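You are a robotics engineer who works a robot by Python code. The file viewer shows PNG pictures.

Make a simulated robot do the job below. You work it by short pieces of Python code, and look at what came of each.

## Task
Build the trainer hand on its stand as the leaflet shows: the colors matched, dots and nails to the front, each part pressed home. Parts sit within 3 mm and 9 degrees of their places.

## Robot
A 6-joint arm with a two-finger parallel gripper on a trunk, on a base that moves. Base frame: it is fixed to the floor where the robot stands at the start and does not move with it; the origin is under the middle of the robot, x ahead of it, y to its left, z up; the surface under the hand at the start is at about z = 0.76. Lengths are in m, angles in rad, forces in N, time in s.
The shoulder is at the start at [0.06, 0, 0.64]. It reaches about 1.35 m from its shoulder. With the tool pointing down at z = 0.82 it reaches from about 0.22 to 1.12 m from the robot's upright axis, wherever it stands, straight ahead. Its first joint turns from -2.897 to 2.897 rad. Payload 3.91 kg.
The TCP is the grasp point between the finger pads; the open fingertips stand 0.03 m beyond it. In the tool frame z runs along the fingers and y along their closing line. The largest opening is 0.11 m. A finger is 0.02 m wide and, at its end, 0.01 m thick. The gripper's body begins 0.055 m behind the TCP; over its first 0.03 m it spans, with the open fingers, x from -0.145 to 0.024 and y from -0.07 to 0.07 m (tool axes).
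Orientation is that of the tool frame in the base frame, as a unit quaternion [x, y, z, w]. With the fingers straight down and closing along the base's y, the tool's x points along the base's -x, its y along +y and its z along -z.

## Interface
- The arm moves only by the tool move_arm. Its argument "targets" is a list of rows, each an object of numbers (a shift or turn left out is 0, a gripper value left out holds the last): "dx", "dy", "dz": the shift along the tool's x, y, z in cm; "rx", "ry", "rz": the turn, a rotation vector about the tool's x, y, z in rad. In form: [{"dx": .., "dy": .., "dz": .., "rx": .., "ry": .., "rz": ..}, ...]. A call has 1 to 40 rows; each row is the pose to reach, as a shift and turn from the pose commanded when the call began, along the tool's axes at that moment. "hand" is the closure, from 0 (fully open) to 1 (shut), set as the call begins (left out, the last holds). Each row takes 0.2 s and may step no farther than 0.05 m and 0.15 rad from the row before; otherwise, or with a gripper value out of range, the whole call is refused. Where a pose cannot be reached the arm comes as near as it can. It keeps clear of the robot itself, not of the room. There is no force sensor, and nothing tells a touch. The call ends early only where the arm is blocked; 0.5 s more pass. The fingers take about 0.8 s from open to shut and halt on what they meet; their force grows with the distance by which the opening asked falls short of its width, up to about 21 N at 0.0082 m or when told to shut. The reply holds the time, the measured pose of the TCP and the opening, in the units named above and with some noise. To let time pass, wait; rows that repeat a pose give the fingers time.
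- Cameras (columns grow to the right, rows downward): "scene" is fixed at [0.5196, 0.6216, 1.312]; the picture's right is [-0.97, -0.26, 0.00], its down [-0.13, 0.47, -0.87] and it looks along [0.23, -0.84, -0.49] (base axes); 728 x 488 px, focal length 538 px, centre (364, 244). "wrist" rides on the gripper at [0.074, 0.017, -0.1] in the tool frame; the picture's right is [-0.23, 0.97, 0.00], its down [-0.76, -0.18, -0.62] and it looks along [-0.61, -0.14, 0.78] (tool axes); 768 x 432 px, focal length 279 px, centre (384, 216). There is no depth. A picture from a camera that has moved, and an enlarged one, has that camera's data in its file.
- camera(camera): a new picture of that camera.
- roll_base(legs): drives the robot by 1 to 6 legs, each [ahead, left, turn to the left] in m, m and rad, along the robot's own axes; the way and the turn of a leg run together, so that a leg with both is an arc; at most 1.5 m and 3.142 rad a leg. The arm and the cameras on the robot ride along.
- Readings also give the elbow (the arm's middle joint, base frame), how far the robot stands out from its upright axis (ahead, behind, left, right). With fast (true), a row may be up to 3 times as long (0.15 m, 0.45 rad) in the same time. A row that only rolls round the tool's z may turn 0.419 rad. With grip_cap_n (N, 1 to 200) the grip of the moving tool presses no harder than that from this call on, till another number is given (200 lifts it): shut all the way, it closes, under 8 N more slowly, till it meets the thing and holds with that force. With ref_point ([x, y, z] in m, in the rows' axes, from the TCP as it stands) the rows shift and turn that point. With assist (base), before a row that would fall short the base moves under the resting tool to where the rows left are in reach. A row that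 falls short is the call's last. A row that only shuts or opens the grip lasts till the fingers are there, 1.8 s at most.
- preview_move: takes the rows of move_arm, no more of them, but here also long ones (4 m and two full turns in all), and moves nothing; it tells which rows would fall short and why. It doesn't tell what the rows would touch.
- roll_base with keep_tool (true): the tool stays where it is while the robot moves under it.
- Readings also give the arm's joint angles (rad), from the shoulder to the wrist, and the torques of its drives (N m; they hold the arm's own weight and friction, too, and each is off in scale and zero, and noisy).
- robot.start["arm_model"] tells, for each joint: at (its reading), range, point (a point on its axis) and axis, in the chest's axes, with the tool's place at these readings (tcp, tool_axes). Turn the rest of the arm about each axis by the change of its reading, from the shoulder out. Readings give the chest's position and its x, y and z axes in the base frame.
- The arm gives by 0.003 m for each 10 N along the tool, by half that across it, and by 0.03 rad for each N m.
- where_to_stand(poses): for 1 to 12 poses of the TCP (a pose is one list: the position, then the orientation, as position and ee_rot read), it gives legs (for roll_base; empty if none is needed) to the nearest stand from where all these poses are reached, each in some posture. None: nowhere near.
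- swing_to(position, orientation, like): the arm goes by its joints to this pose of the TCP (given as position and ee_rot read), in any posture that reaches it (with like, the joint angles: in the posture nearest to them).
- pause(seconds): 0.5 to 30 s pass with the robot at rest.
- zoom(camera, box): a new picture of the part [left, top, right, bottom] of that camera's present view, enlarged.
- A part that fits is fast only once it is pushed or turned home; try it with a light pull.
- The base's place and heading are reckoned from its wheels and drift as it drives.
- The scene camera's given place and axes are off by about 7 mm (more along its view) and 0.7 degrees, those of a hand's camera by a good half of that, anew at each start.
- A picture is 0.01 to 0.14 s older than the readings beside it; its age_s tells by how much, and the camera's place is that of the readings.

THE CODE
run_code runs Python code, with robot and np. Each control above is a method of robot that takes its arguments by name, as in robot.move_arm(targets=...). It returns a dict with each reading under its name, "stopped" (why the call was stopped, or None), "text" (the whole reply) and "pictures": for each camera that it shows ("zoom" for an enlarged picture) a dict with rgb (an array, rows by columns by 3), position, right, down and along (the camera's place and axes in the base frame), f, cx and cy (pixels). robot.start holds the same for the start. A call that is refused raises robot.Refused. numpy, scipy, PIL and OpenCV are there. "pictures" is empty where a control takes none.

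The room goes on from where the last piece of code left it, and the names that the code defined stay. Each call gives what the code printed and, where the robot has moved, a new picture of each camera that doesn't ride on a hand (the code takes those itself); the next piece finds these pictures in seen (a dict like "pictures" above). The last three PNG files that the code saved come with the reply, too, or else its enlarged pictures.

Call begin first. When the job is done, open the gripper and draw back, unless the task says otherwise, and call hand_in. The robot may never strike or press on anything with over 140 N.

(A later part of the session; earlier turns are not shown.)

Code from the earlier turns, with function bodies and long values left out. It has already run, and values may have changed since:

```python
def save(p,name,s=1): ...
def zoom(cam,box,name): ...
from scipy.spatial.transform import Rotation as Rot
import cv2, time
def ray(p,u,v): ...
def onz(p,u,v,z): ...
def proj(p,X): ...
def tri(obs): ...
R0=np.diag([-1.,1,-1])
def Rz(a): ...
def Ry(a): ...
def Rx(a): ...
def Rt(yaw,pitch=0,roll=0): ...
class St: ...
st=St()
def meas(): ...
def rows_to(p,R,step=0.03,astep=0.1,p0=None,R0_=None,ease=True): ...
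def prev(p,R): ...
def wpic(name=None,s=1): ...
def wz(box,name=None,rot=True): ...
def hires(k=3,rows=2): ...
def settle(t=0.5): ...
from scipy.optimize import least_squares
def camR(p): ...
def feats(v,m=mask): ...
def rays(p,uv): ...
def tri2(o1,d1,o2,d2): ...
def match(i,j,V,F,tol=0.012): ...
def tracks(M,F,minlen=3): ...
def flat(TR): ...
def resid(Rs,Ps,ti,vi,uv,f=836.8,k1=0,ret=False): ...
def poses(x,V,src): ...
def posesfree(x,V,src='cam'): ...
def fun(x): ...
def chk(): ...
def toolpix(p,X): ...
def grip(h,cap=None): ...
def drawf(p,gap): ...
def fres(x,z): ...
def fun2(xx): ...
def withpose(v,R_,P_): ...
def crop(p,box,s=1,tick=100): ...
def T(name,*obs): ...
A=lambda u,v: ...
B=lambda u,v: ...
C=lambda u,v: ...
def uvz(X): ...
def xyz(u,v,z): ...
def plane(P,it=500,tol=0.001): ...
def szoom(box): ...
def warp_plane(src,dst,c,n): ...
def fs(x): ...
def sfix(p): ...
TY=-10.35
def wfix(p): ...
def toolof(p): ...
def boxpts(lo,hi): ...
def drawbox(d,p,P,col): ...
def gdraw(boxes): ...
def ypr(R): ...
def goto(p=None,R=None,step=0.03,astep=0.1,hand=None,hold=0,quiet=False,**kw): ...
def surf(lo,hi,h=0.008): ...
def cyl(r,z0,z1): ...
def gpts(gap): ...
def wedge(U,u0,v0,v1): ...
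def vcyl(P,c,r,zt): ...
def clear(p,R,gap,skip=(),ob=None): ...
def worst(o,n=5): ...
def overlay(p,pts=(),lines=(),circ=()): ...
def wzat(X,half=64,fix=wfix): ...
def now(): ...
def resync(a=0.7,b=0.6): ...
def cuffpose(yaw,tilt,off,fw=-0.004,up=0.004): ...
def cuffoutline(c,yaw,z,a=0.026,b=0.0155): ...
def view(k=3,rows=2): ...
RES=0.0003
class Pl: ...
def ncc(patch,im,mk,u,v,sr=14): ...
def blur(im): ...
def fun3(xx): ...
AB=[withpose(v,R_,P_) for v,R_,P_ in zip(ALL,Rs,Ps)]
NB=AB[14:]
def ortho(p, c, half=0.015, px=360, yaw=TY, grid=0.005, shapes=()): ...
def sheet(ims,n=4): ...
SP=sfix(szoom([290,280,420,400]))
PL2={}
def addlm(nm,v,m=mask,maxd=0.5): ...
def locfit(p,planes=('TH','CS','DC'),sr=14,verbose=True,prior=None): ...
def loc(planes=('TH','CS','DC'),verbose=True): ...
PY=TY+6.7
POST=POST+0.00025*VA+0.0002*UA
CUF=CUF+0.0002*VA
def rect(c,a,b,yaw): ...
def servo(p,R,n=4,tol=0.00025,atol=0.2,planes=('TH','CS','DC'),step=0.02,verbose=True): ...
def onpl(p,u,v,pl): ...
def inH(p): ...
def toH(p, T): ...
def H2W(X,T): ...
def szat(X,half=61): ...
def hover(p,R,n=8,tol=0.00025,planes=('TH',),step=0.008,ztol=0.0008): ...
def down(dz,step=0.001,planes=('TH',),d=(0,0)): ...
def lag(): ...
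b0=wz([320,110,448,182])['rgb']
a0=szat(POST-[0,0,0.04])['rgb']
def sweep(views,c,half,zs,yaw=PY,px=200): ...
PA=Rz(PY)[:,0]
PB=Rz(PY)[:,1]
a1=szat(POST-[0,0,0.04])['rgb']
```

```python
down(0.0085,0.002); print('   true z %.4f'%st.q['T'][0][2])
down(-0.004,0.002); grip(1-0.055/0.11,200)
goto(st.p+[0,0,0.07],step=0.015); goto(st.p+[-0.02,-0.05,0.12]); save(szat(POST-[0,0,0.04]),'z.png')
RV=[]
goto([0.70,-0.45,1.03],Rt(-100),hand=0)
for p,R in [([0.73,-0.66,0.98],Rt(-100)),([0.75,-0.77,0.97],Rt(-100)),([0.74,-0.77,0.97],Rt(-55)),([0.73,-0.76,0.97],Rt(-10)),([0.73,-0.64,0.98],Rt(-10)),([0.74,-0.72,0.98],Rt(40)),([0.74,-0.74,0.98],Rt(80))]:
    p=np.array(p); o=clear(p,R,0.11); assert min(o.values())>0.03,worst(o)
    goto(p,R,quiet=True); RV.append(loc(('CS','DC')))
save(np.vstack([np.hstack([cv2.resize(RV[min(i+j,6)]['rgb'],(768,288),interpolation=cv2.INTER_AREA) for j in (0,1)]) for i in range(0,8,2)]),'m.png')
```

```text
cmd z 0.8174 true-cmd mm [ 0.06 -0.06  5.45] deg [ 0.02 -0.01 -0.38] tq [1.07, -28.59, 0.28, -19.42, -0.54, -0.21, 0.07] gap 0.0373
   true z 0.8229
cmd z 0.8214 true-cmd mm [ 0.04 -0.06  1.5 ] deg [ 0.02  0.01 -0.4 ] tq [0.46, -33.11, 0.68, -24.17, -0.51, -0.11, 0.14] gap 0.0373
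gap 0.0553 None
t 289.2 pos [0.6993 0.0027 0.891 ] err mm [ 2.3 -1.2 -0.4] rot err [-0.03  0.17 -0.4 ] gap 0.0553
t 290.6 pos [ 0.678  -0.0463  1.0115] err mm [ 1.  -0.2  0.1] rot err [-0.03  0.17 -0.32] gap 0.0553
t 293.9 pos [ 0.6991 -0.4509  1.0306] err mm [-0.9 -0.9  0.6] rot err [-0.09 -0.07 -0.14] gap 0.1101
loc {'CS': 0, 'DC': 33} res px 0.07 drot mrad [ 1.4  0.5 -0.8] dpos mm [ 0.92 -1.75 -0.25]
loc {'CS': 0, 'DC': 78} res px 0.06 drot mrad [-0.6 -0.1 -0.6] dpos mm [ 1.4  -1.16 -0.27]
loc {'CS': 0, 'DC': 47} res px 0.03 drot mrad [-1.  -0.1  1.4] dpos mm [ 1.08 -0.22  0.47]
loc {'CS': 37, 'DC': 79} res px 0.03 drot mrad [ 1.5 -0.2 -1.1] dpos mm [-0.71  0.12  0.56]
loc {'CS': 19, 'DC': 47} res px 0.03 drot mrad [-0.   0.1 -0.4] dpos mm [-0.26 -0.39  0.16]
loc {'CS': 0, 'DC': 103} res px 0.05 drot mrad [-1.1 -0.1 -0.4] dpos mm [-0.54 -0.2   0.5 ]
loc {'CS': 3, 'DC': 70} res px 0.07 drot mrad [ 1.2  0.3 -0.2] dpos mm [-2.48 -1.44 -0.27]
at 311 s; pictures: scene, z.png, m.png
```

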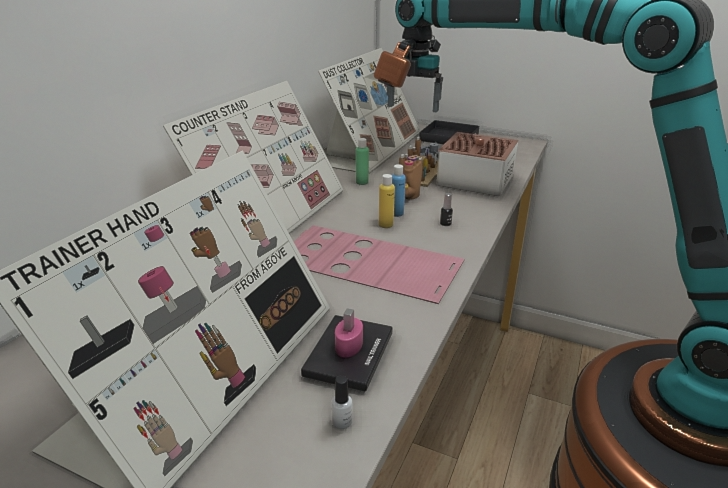

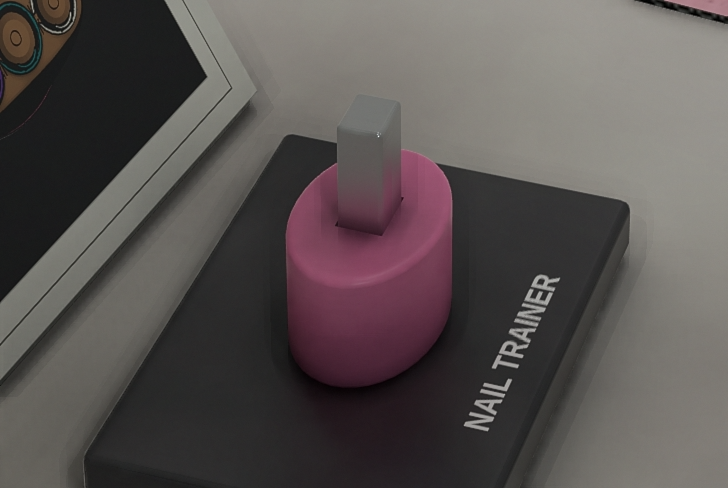

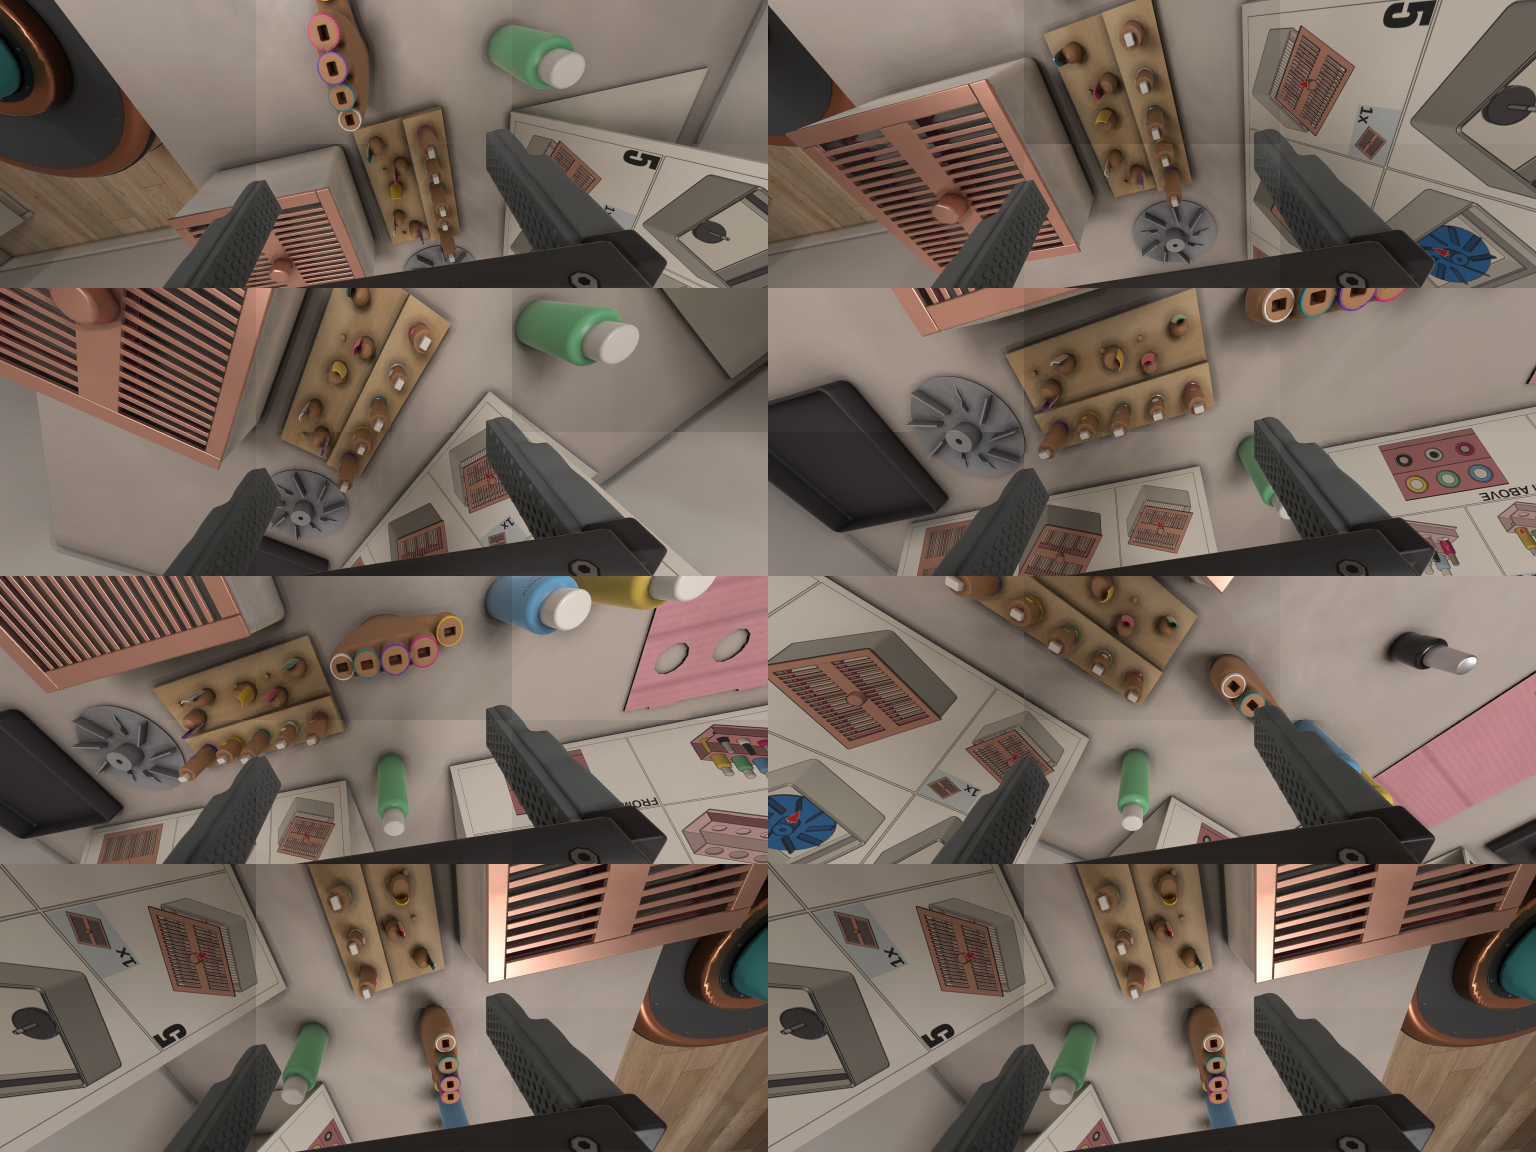

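```python
COL=['white','teal','purple','pink','yellow']
o4=dict(white=(342,90),teal=(367,88),purple=(395,83),pink=(424,76),yellow=(450,55))
o9=dict(white=(1226,112),teal=(1272,138),purple=(1322,164),pink=(1374,184),yellow=(1443,182))
SK={}
for c in COL:
    X,e=tri([(RV[4],o4[c][0]*3,o4[c][1]*3),(AB[9],*o9[c])])
    vs=[RV[4],AB[9],AB[3],AB[6]]+([RV[0],RV[6]] if c!='yellow' else [AB[2]])
    z,sc=sweep(vs,X,0.008,np.arange(X[2]-0.004,X[2]+0.004,0.0002)); X=onz(RV[4],o4[c][0]*3,o4[c][1]*3,z); SK[c]=X; print(c,X,e,sc)
save(sheet([ortho(v,SK[c],0.0125,300) for v in(RV[4],RV[0],RV[6],AB[3]) for c in COL[::-1]],5),'m.png')
```

```text
white [ 0.7046 -0.6572  0.8532] [[0.6, 2.1], [0.5, -1.5]] 0.8606537
teal [ 0.7061 -0.6361  0.8764] [[0.3, 0.6], [0.1, -0.4]] 0.07150093
purple [ 0.7245 -0.6208  0.8148] [[0.2, -0.2], [-0.1, 0.0]] 0.035292022
pink [ 0.7174 -0.5982  0.8638] [[0.0, -0.5], [-0.2, 0.3]] 0.22785552
yellow [ 0.7231 -0.5712  0.8131] [[-0.0, -0.0], [-0.0, 0.0]] 0.6129396
at 311 s; pictures: m.png
```

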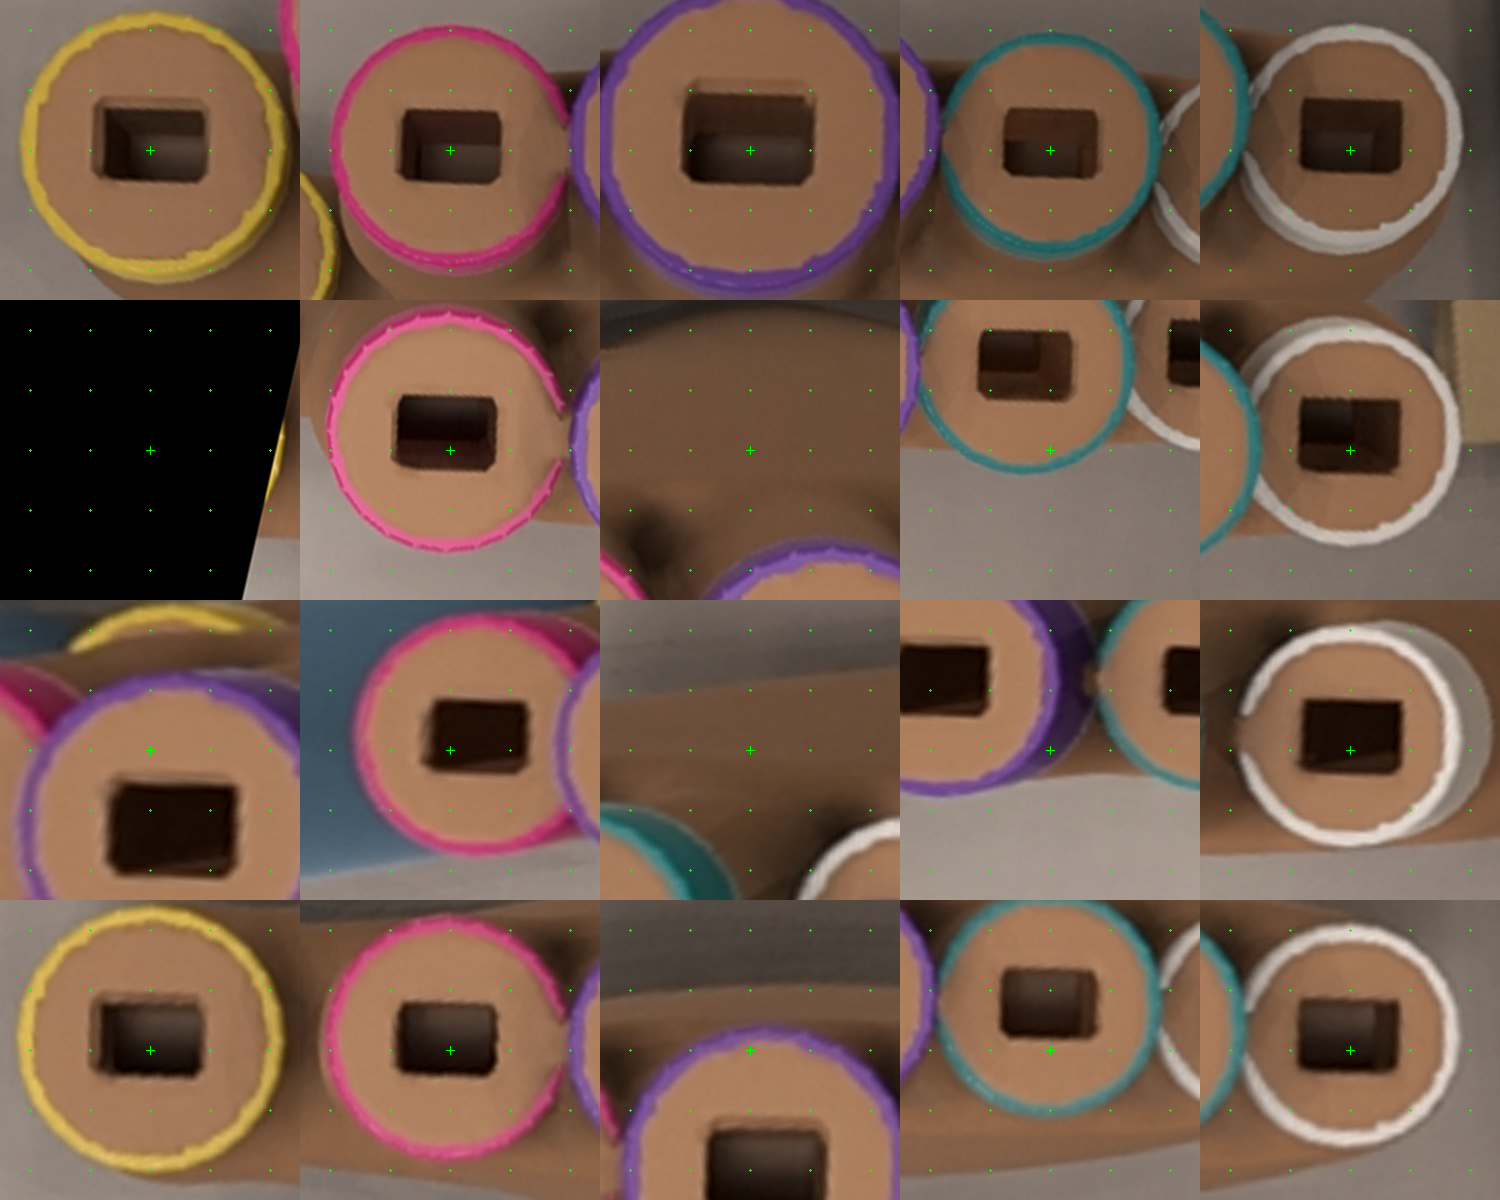

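```python
def o2w(c,x,y,half,px,yaw): res=2*half/px; return np.array(c)-Rz(yaw)[:,1]*(x-px/2)*res-Rz(yaw)[:,0]*(y-px/2)*res
def findhole(v,c,yaw,a=0.0062,b=0.0085,half=0.009,px=180):
    im=ortho(v,c,half,px,yaw,0).astype(np.float32); g=np.log(im.mean(2)+10)
    if (im.sum(2)==0).mean()>0.02: return None
    k=px/2/half; gx=cv2.Sobel(cv2.GaussianBlur(g,(0,0),1.5),cv2.CV_32F,1,0); gy=cv2.Sobel(cv2.GaussianBlur(g,(0,0),1.5),cv2.CV_32F,0,1)
    gx=cv2.blur(gx,(1,int(a*k*.7)|1)); gy=cv2.blur(gy,(int(b*k*.7)|1,1)); w=int(round(b*k/2)); h=int(round(a*k/2))
    sq=lambda x:np.sqrt(np.maximum(x,0))
    sc=sq(np.roll(gx,-w,1))+sq(-np.roll(gx,w,1))+sq(np.roll(gy,-h,0))+sq(-np.roll(gy,h,0))
    sc[:h+2]=sc[-h-2:]=0; sc[:,:w+2]=sc[:,-w-2:]=0; sc=cv2.GaussianBlur(sc,(0,0),1)
    j,i=np.unravel_index(sc.argmax(),sc.shape)
    return o2w(c,i+.5,j+.5,half,px,yaw),sc[j,i]
def fitpt(vs,X,fn,it=2):
    for _ in range(it):
        ob=[]
        for v in vs:
            r_=fn(v,X)
            if r_ is not None and r_[1]>1.5: ob.append((v,*proj(v,r_[0])))
        X,e=tri(ob)
        while len(ob)>3 and np.abs(e).max()>2.5:
            ob.pop(int(np.abs(e).max(1).argmax())); X,e=tri(ob)
    return X,e
vs=[RV[4],AB[9],AB[3],AB[6],RV[0],RV[6],AB[2],AB[5]]
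for c,z in zip(COL,(0.853,0.862,0.866,0.862,0.813)):
    X=onz(RV[4],o4[c][0]*3,o4[c][1]*3,z)
    X,e=fitpt(vs if c!='yellow' else vs[:4]+vs[6:],X,lambda v,X:findhole(v,X,TY-1)); SK[c]=X; print(c,X,uvz(X),e)
save(sheet([ortho(v,SK[c],0.0125,300,TY-1,shapes=[rect(SK[c],.0062,.0085,TY-1)]) for v in(RV[4],RV[0],RV[6]) for c in COL[::-1]],5),'m.png')
save(sheet([ortho(v,np.r_[SK['purple'][:2],0.763],0.06,480,TY-1,0.01) for v in (RV[4],RV[0],RV[6],AB[3],AB[9],AB[5])],3),'n.png')
```

```text
white [ 0.7057 -0.6573  0.8532] [ 0.8124 -0.5198  0.8532] [[0.5, -0.3], [-0.2, 0.1], [-0.4, 0.4], [0.1, -0.1], [-0.1, -0.2], [-0.2, 0.4], [0.1, -0.1], [-0.5, -0.0]]
teal [ 0.7098 -0.6383  0.8613] [ 0.8129 -0.5004  0.8613] [[0.2, -0.3], [-0.2, 0.1], [-0.4, 0.0], [0.2, -0.2], [-0.2, 0.3], [-0.4, 0.3], [0.3, -0.2], [-0.4, -0.0]]
purple [ 0.714  -0.6182  0.8653] [ 0.8134 -0.4798  0.8653] [[0.7, -0.0], [-0.1, 0.1], [-0.5, 0.0], [-0.1, -0.2], [-0.3, -0.3], [-0.1, 0.1], [0.1, -0.2], [-0.8, 0.5]]
pink [ 0.7183 -0.5981  0.8613] [ 0.8141 -0.4593  0.8613] [[0.7, -0.3], [-0.4, 0.0], [-0.4, 0.1], [0.2, -0.2], [-0.3, -0.3], [-0.4, 0.2], [0.2, 0.1], [-0.4, -0.0]]
yellow [ 0.724  -0.5713  0.811 ] [ 0.8148 -0.4319  0.811 ] [[0.3, 0.1], [-0.1, 0.1], [-0.4, -0.0], [0.2, -0.2], [0.2, -0.0], [-0.4, 0.1]]
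at 311 s; pictures: m.png, n.png
```

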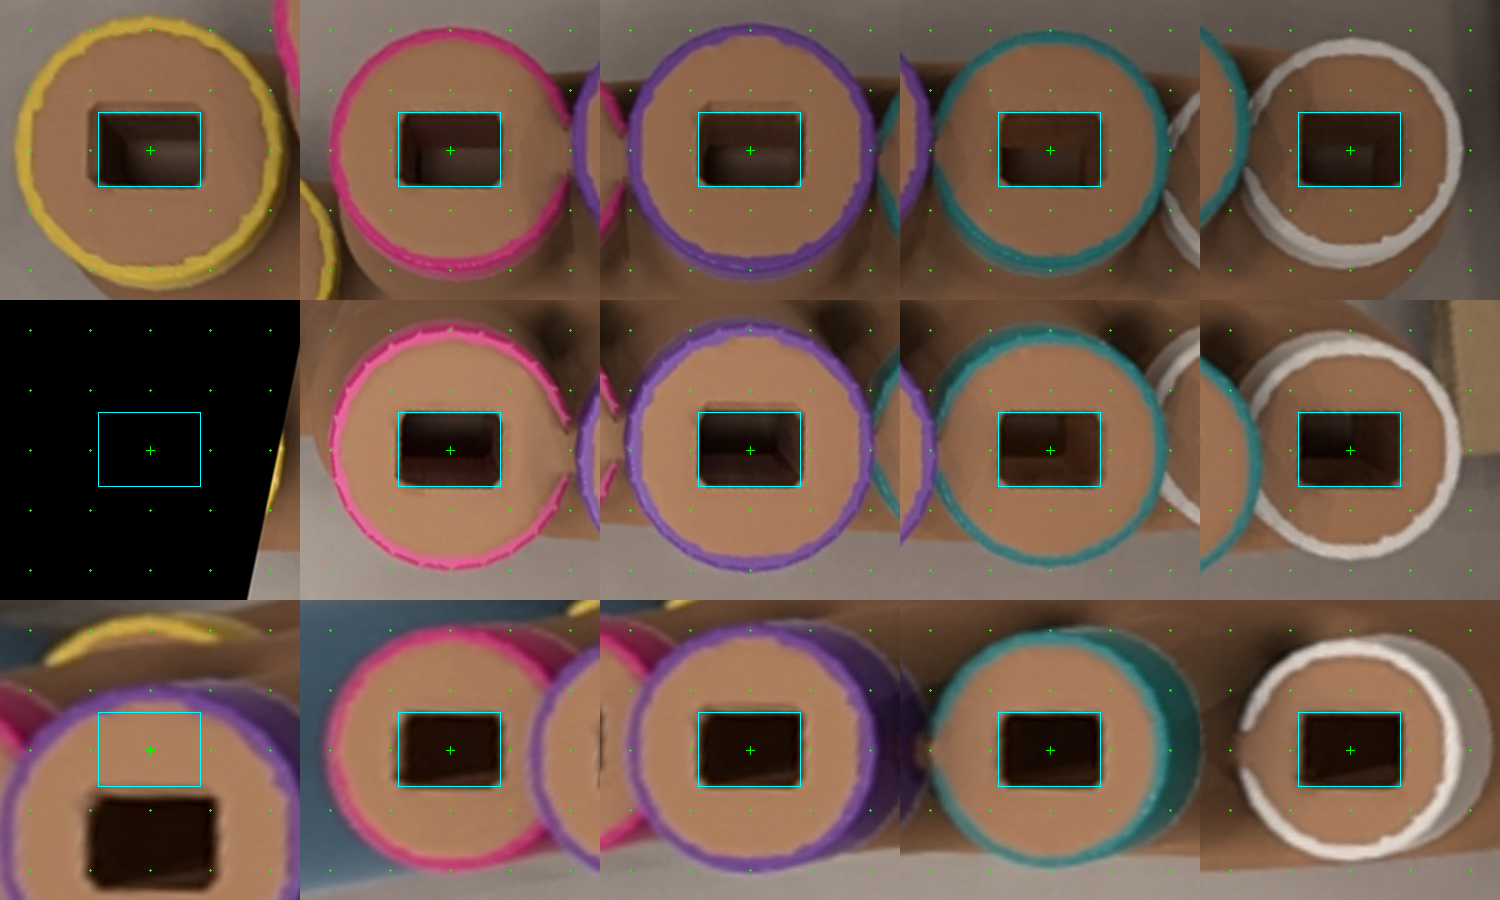

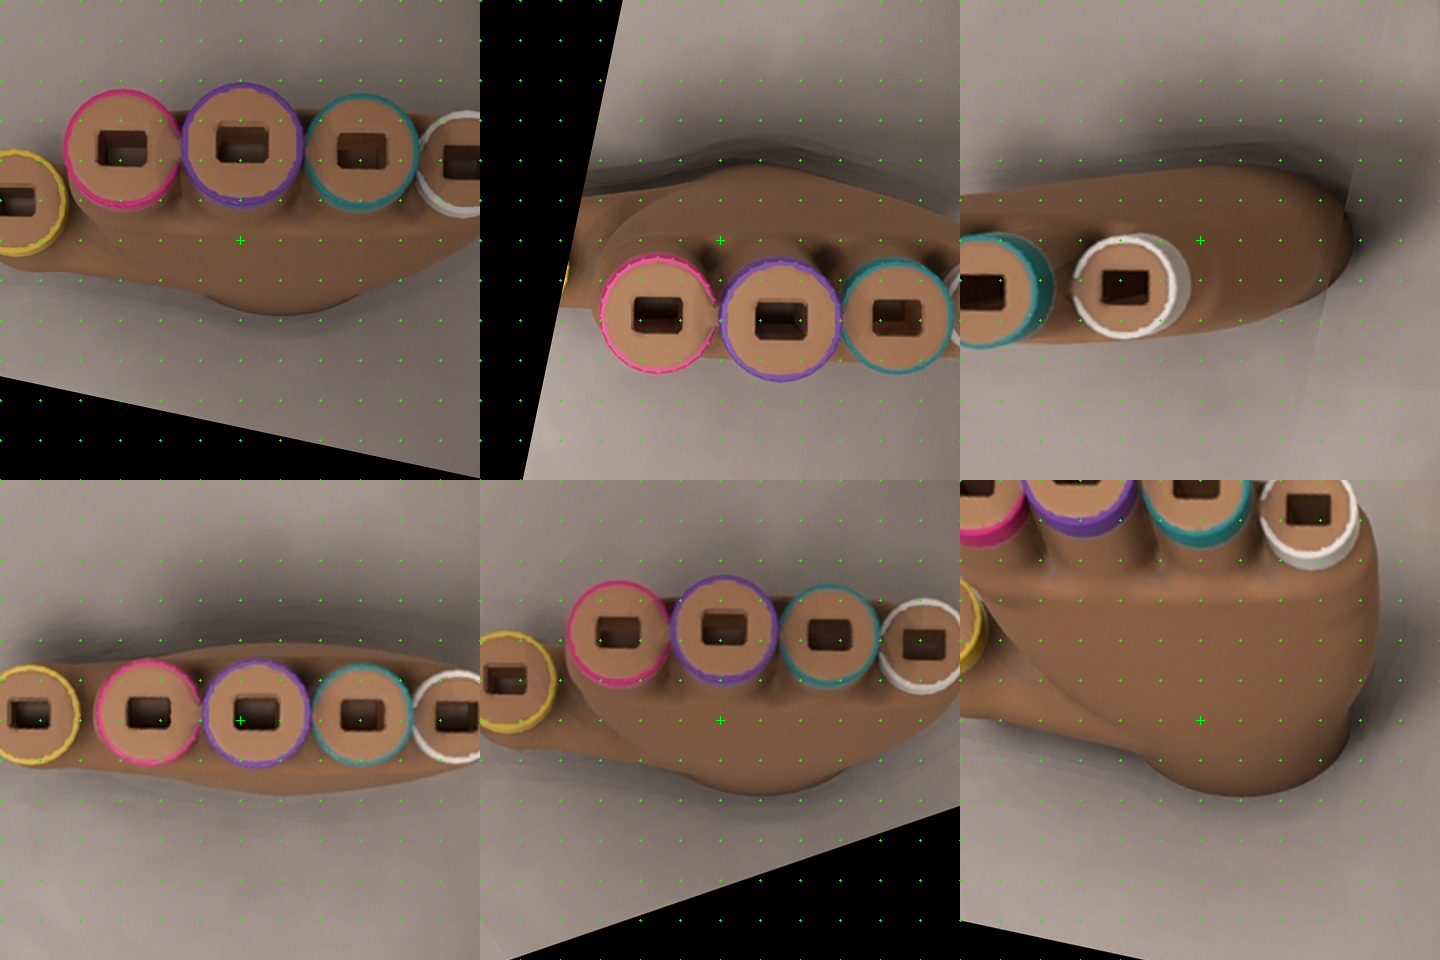

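```python
pl=PL2['TH']
def rectc(p,pl,u0,v0,w,h,s=3):
    K=np.array([[p['f'],0,p['cx']-.5],[0,p['f'],p['cy']-.5],[0,0,1]]); o=pl.X([u0,v0])[0]
    H=K@camR(p).T@np.stack([-pl.e1*RES/s,-pl.e2*RES/s,o-p['position']],1)
    return cv2.warpPerspective(p['rgb'],H,(w,h),flags=cv2.INTER_CUBIC|cv2.WARP_INVERSE_MAP)
save(crop(dict(rgb=rectc(NB[2],pl,520,420,1500,1250)),(0,0,1500,1250),0.9),'a.png')
save(crop(dict(rgb=rectc(AB[12],pl,520,420,1500,1250)),(0,0,1500,1250),0.9),'b.png')
PALMY=TY-1.57; WB=np.r_[SK['purple'][:2],0.762]-Rz(PALMY)[:,1]*0.00975
def ell(c,a,b,yaw,n=60): return [np.array(c)+Rz(yaw)@[a*np.cos(t),b*np.sin(t),0] for t in np.linspace(0,2*np.pi,n)]
save(sheet([ortho(v,WB,0.04,480,PALMY,0.01,[ell(WB,.0185,.029,PALMY)]) for v in (RV[4],AB[9],AB[5],AB[10],AB[11],sfix(szat(WB)))],3),'n.png')
```

```text
at 311 s; pictures: a.png, b.png, n.png
```

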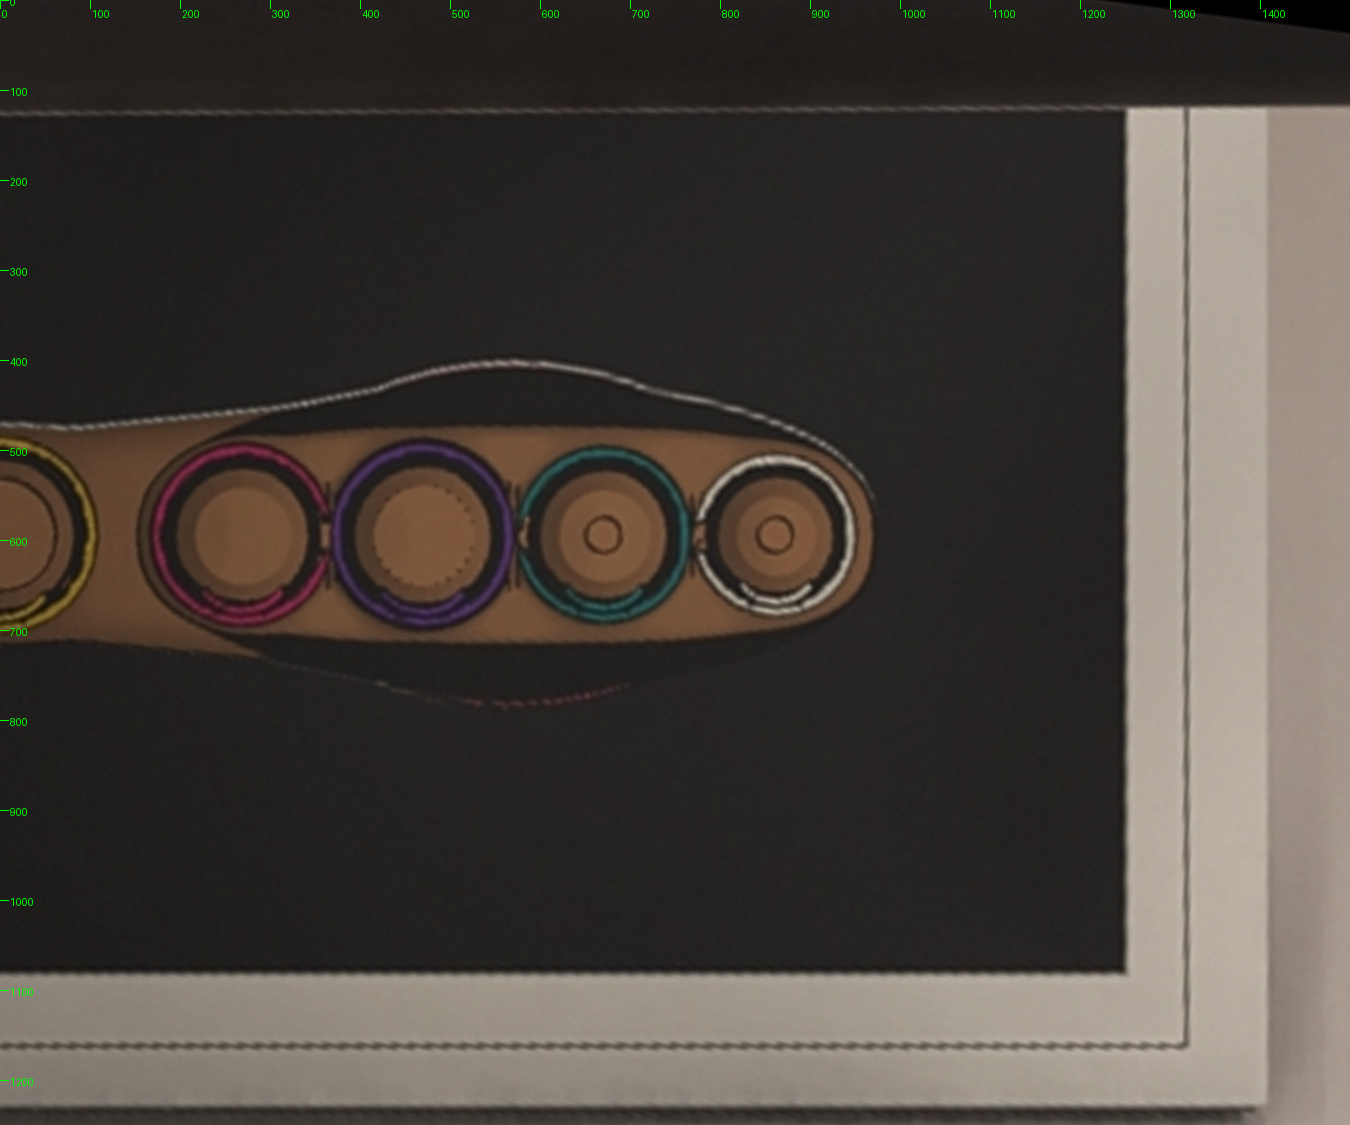

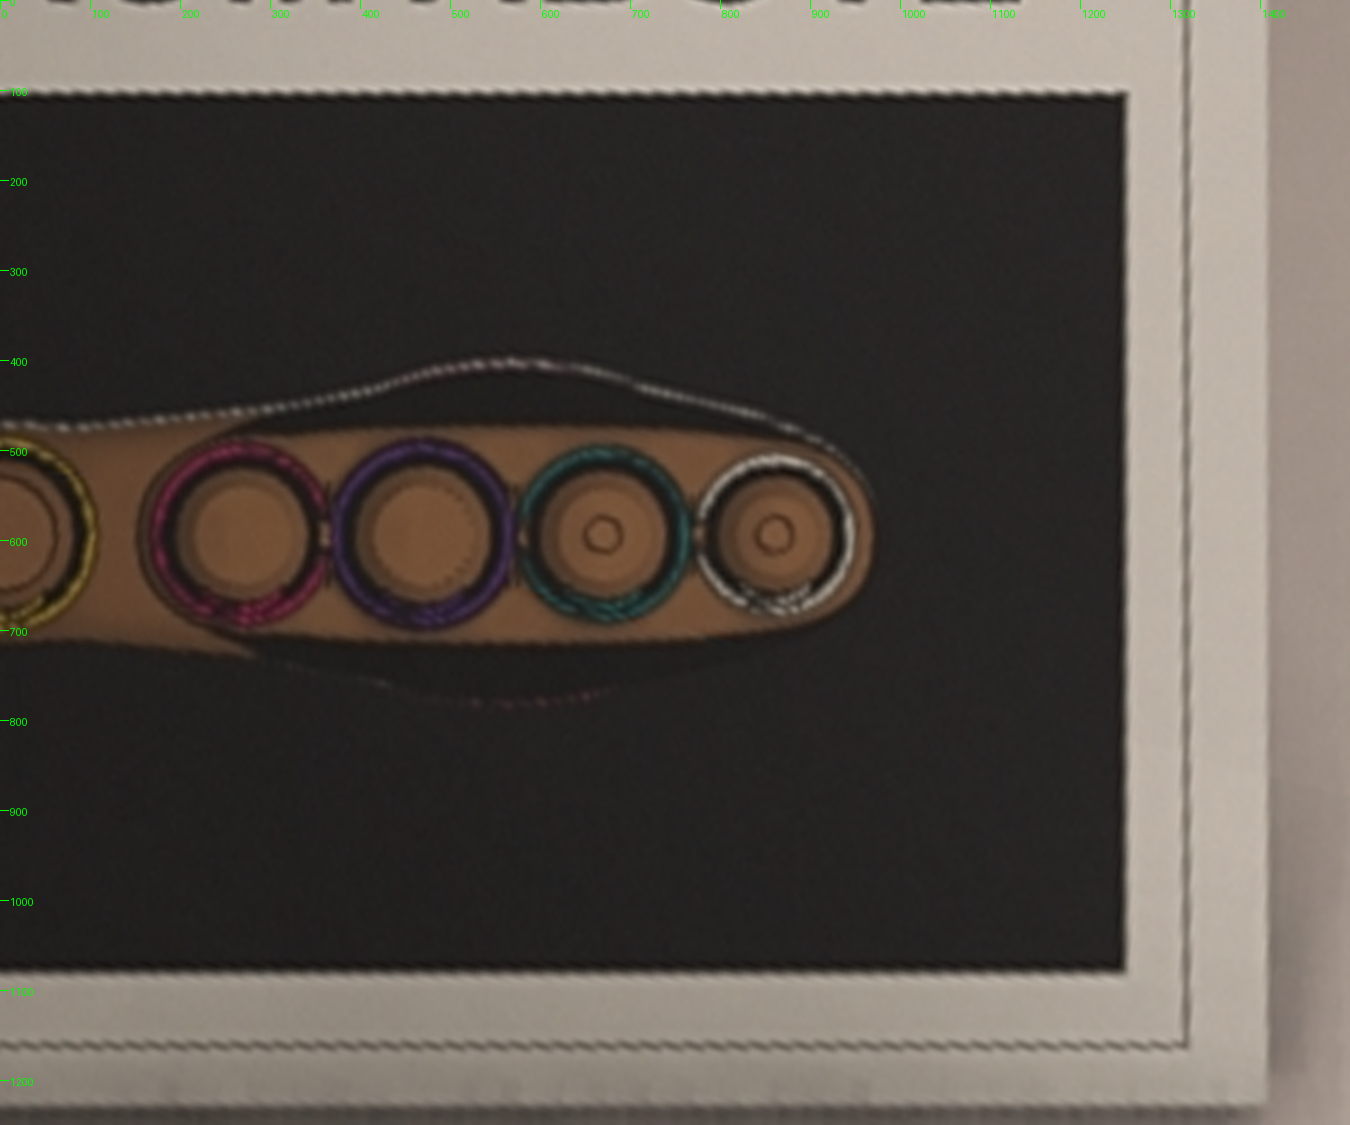

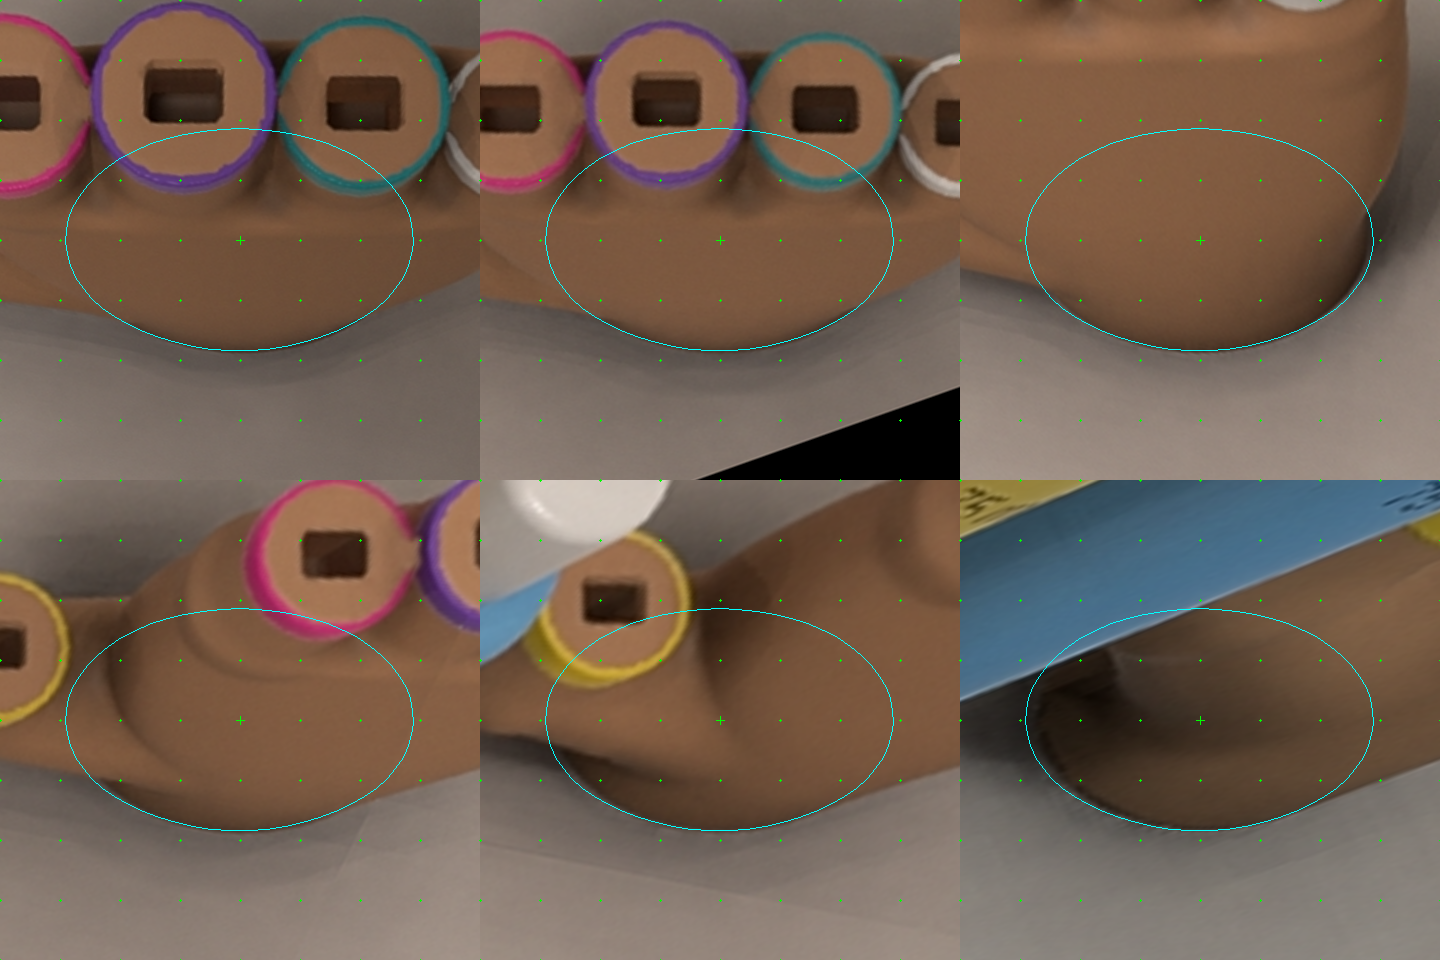

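```python
PAx=Rz(PALMY)[:,0]; PAy=Rz(PALMY)[:,1]
ctr=np.mean([SK[c]@PAx for c in COL]); WB=PAx*ctr+PAy*(SK['purple']@PAy-0.0099)+[0,0,0.762]
SKL={c:Rz(PALMY).T@(SK[c]-WB) for c in COL}; print(SKL)
goto([0.72,-0.66,1.0],Rt(-10)); 
RG=Rt(PALMY-90); pG=np.r_[WB[:2],0.852]
goto(pG+[0,0,0.10],RG,hand=1-0.055/0.11); settle(); resync()
hover(pG+[0,0,0.05],RG,n=3,tol=0.0006,planes=('DC','CS'),step=0.02)
goto(pG,step=0.01); q=loc(('DC','CS')); print(q['T'][0]-pG)
save(q,'w.png',0.5); save(szat(pG,70),'z.png')
```

```text
{'white': array([-0.    , -0.0301,  0.0912]), 'teal': array([-0.    , -0.0107,  0.0993]), 'purple': array([-0.0001,  0.0099,  0.1033]), 'pink': array([0.    , 0.0305, 0.0993]), 'yellow': array([0.    , 0.0578, 0.049 ])}
t 314.9 pos [ 0.7189 -0.6607  1.0002] err mm [-1.1 -0.7  0.2] rot err [-0.09  0.24 -0.33] gap 0.1101
t 318.8 pos [ 0.7109 -0.6279  0.9518] err mm [-1.1 -0.  -0.2] rot err [ 0.22 -0.27 -0.1 ] gap 0.0551
  hover err mm [-0.52 -0.26 -0.48] deg [ 0.28 -0.22 -0.01]
t 322.4 pos [ 0.7105 -0.629   0.8513] err mm [-1.5 -1.1 -0.7] rot err [ 0.31 -0.19 -0.1 ] gap 0.0551
loc {'DC': 15, 'CS': 0} res px 0.05 drot mrad [-0.1  0.1  0.2] dpos mm [ 0.85 -1.82  0.45]
[-0.002  -0.0013 -0.0009]
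at 323 s; pictures: scene, w.png, z.png
```

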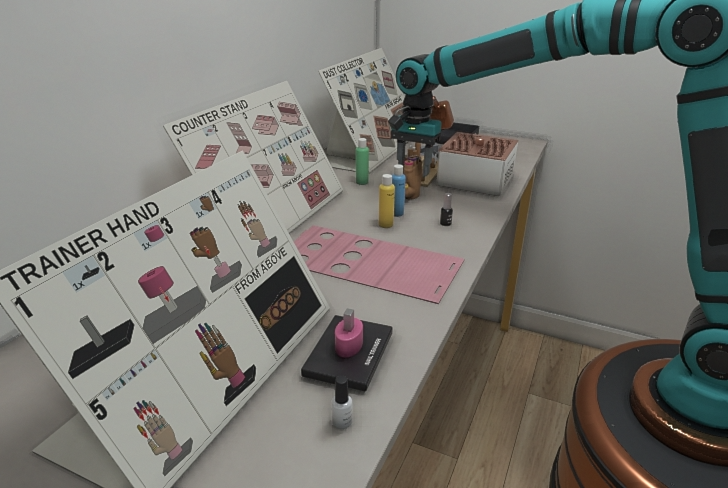

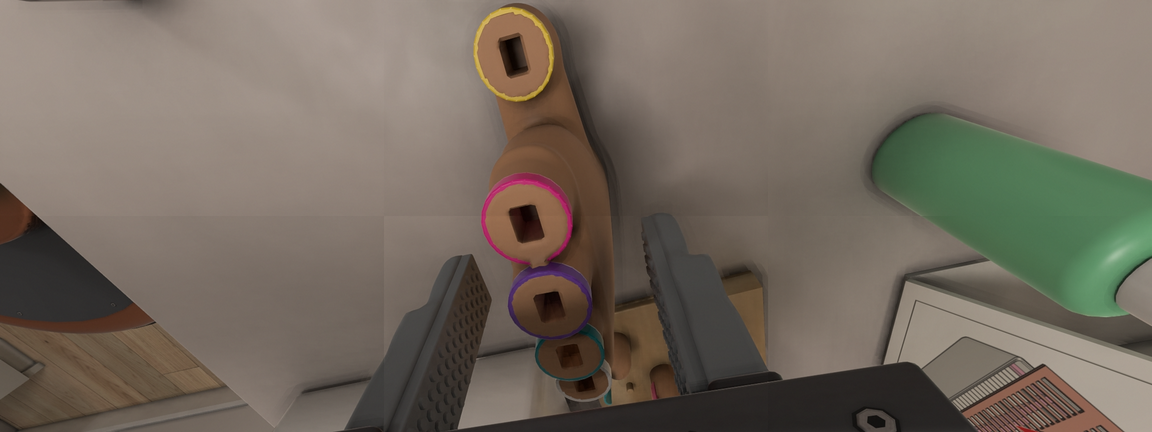

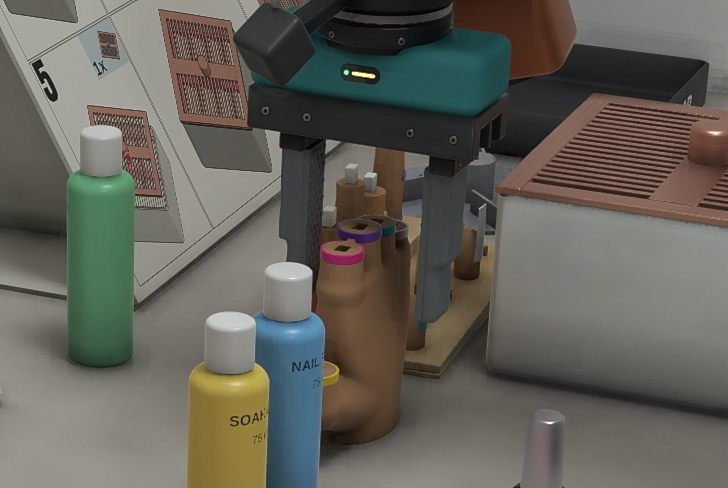

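```python
st.p,st.R=q['T']; goto(pG-0.0004*PAx,RG); q=loc(('DC','CS')); print(q['T'][0]-pG)
grip(1,6); grip(1,200); qg=loc(('DC','CS')); print(qg['T'][0]-pG,ypr(qg['T'][1]))
goto(pG+[0,0,0.02],step=0.005); goto(pG+[0,0,0.15],step=0.02); ql=loc(('DC','CS'))
def fitpalm(v,Rp,Pp,cols=('yellow','pink','purple','teal'),verbose=True):
    for _ in range(2):
        ob=[]
        for c in cols:
            yaw=np.degrees(np.arctan2(Rp[1,0],Rp[0,0])); r_=findhole(v,Pp+Rp@SKL[c],yaw,half=0.008,px=240); ob.append(proj(v,r_[0]))
        f=lambda x:np.r_[(proj(v,np.array([Pp+x[3:]+Rot.from_rotvec(x[:3]).as_matrix()@Rp@SKL[c] for c in cols]))-ob).ravel(),x[:3]*5]
        so=least_squares(f,np.zeros(6),x_scale=1e-3); x=so.x; Rp=Rot.from_rotvec(x[:3]).as_matrix()@Rp; Pp=Pp+x[3:]
    if verbose: print('res',np.round(so.fun[:-3],1),'foot',Pp,'ypr',np.round(Rot.from_matrix(Rp).as_euler('ZYX',degrees=True),2))
    return Rp,Pp
A_=R0@qg['T'][1].T; Rp0,Pp0=A_@Rz(PALMY),A_@(WB-qg['T'][0]); print(Pp0,Rot.from_matrix(Rp0).as_euler('ZYX',degrees=True))
fitpalm(q,Rz(PALMY),WB); print(WB)
fitpalm(inH(qg),Rp0,Pp0); RpH,PpH=fitpalm(inH(ql),Rp0,Pp0)
save(overlay(inH(ql),lines=[[PpH+RpH@x for x in rect(SKL[c],.0062,.0085,0)] for c in COL])[:,700:1600],'w.png')
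```

```text
t 323.6 pos [ 0.7129 -0.6266  0.8518] err mm [ 1.3  1.2 -0.2] rot err [-0.22  0.27 -0.1 ] gap 0.0551
loc {'DC': 14, 'CS': 0} res px 0.06 drot mrad [ 0.  -0.   0.1] dpos mm [ 1.55 -1.22 -0.38]
[ 0.0007  0.0007 -0.0002]
gap 0.0273 None
gap 0.0264 None
loc {'DC': 13, 'CS': 0} res px 0.06 drot mrad [ 0.1 -0.   0. ] dpos mm [ 0.58 -1.49  0.92]
[ 0.0001  0.0003 -0.0003] [-101.9131   -0.1666   -0.3253]
t 329.2 pos [ 0.7153 -0.6286  0.8704] err mm [ 3.3 -0.7 -1.6] rot err [-0.11  0.5  -0.01] gap 0.0264
t 331.3 pos [ 0.7155 -0.628   1.0032] err mm [ 3.5 -0.1  1.2] rot err [-0.11  0.5  -0.01] gap 0.0264
loc {'DC': 83, 'CS': 0} res px 0.05 drot mrad [-0.8  1.1 -0.6] dpos mm [ 0.38 -0.9  -1.21]
[ 0.      0.0005 -0.0897] [89.9931 -0.3253  0.1667]
res [-0.   0.   0.1 -0.2 -0.2  0.3  0.1 -0.2] foot [ 0.7118 -0.6276  0.762 ] ypr [-11.95   0.14   0.17]
[ 0.712  -0.6279  0.762 ]
res [-0.   0.   0.1 -0.2 -0.1  0.5  0.1 -0.3] foot [ 0.      0.0002 -0.0896] ypr [90.19 -0.23  0.19]
res [-0.   0.   0.2 -0.1 -0.3  0.2  0.2 -0.1] foot [ 0.      0.0003 -0.0897] ypr [90.18 -0.29  0.21]
at 332 s; pictures: scene, w.png
```

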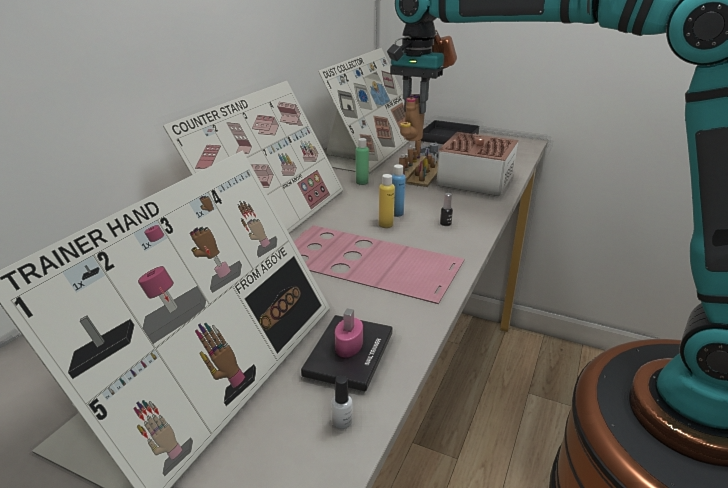

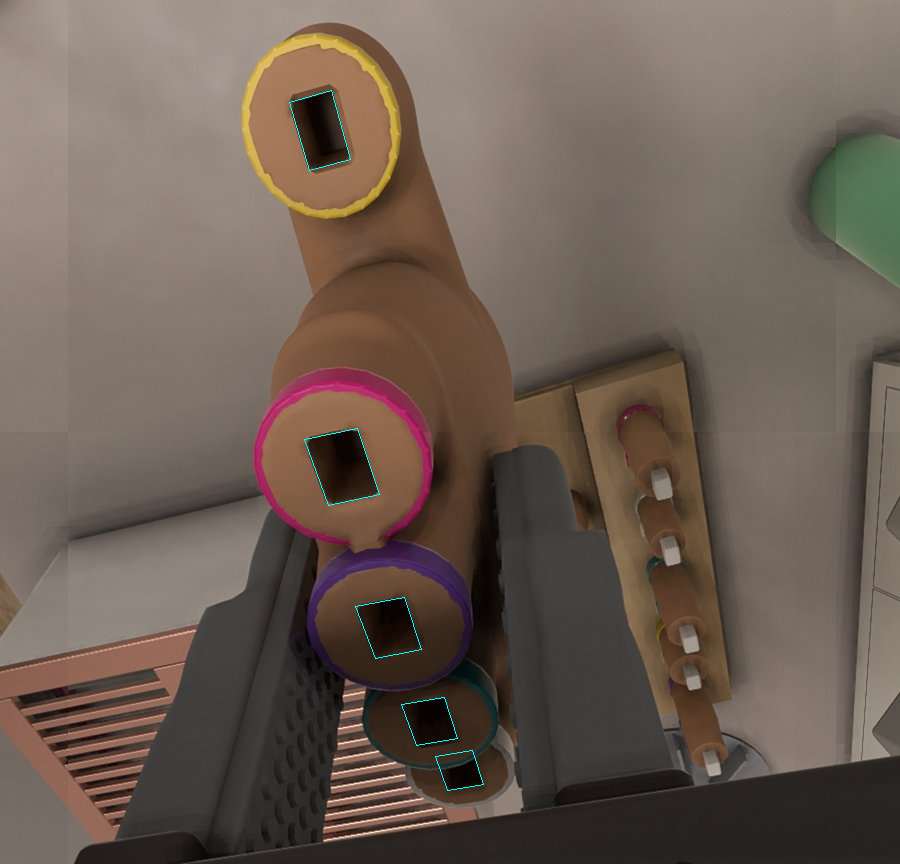

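```python
goto([0.70,-0.40,1.02],step=0.03); goto([0.697,-0.02,1.0],Rt(PY-90),step=0.03); settle(); resync()
q=loc(); RpH,PpH=fitpalm(inH(q),RpH,PpH)
def toolfor(Rw,Pw,RH,PH): A_=Rw@RH.T; return Pw-A_@PH,A_@R0
pI,RI=toolfor(Rz(PY),POST,RpH,PpH); print(pI,ypr(RI))
hover(pI+[0,0,0.02],RI,n=2,step=0.015)
q=hover(pI+[0,0,0.0025],RI)
sz=szat(POST+[0,0,0.035],90); T_=q['T']; A_=T_[1]@R0
save(overlay(sz,lines=[ell(H2W(PpH,T_),.0185,.029,PY),rect(H2W(PpH,T_),.0123,.0163,PY)]+[[H2W(PpH+RpH@x,T_) for x in rect(SKL[c],.0062,.0085,0)] for c in COL]),'z.png',1.5)
```

```text
t 334.5 pos [ 0.7036 -0.4014  1.0194] err mm [ 3.6 -1.4 -0.6] rot err [-0.27  0.52 -0.01] gap 0.0264
t 337.6 pos [ 0.699  -0.0198  0.9978] err mm [ 2.   0.2 -2.2] rot err [-0.23  0.41 -0.16] gap 0.0264
loc {'TH': 74, 'CS': 0, 'DC': 0} res px 0.05 drot mrad [-0.2  0.2  0.3] dpos mm [ 1.01 -0.26 -0.02]
res [-0.   0.   0.2 -0.1 -0.3  0.1  0.2 -0.1] foot [ 0.0001  0.0002 -0.0898] ypr [90.11 -0.26  0.16]
[0.6975 0.0011 0.9333] [-93.7587  -0.1608  -0.2645]
  hover err mm [ 1.4   1.64 -1.87] deg [-0.13 -0.09  0.1 ]
  hover err mm [ 0.59 -0.8   0.55] deg [-0.14 -0.1   0.1 ]
  hover err mm [ 0.24 -1.14  0.45] deg [-0.13 -0.11  0.12]
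  hover err mm [ 0.23 -0.49  0.27] deg [-0.12 -0.11  0.12]
  hover err mm [-0.33 -0.57 -0.04] deg [ 0.12  0.11 -0.35]
  hover err mm [-0.09 -0.93  0.79] deg [ 0.12  0.1  -0.34]
  hover err mm [ 0.95  0.06 -0.38] deg [0.03 0.17 0.14]
  hover err mm [ 0.07 -0.69  0.38] deg [0.04 0.17 0.15]
  hover err mm [ 0.05 -0.05  0.17] deg [0.05 0.16 0.16]
at 350 s; pictures: scene, z.png
```

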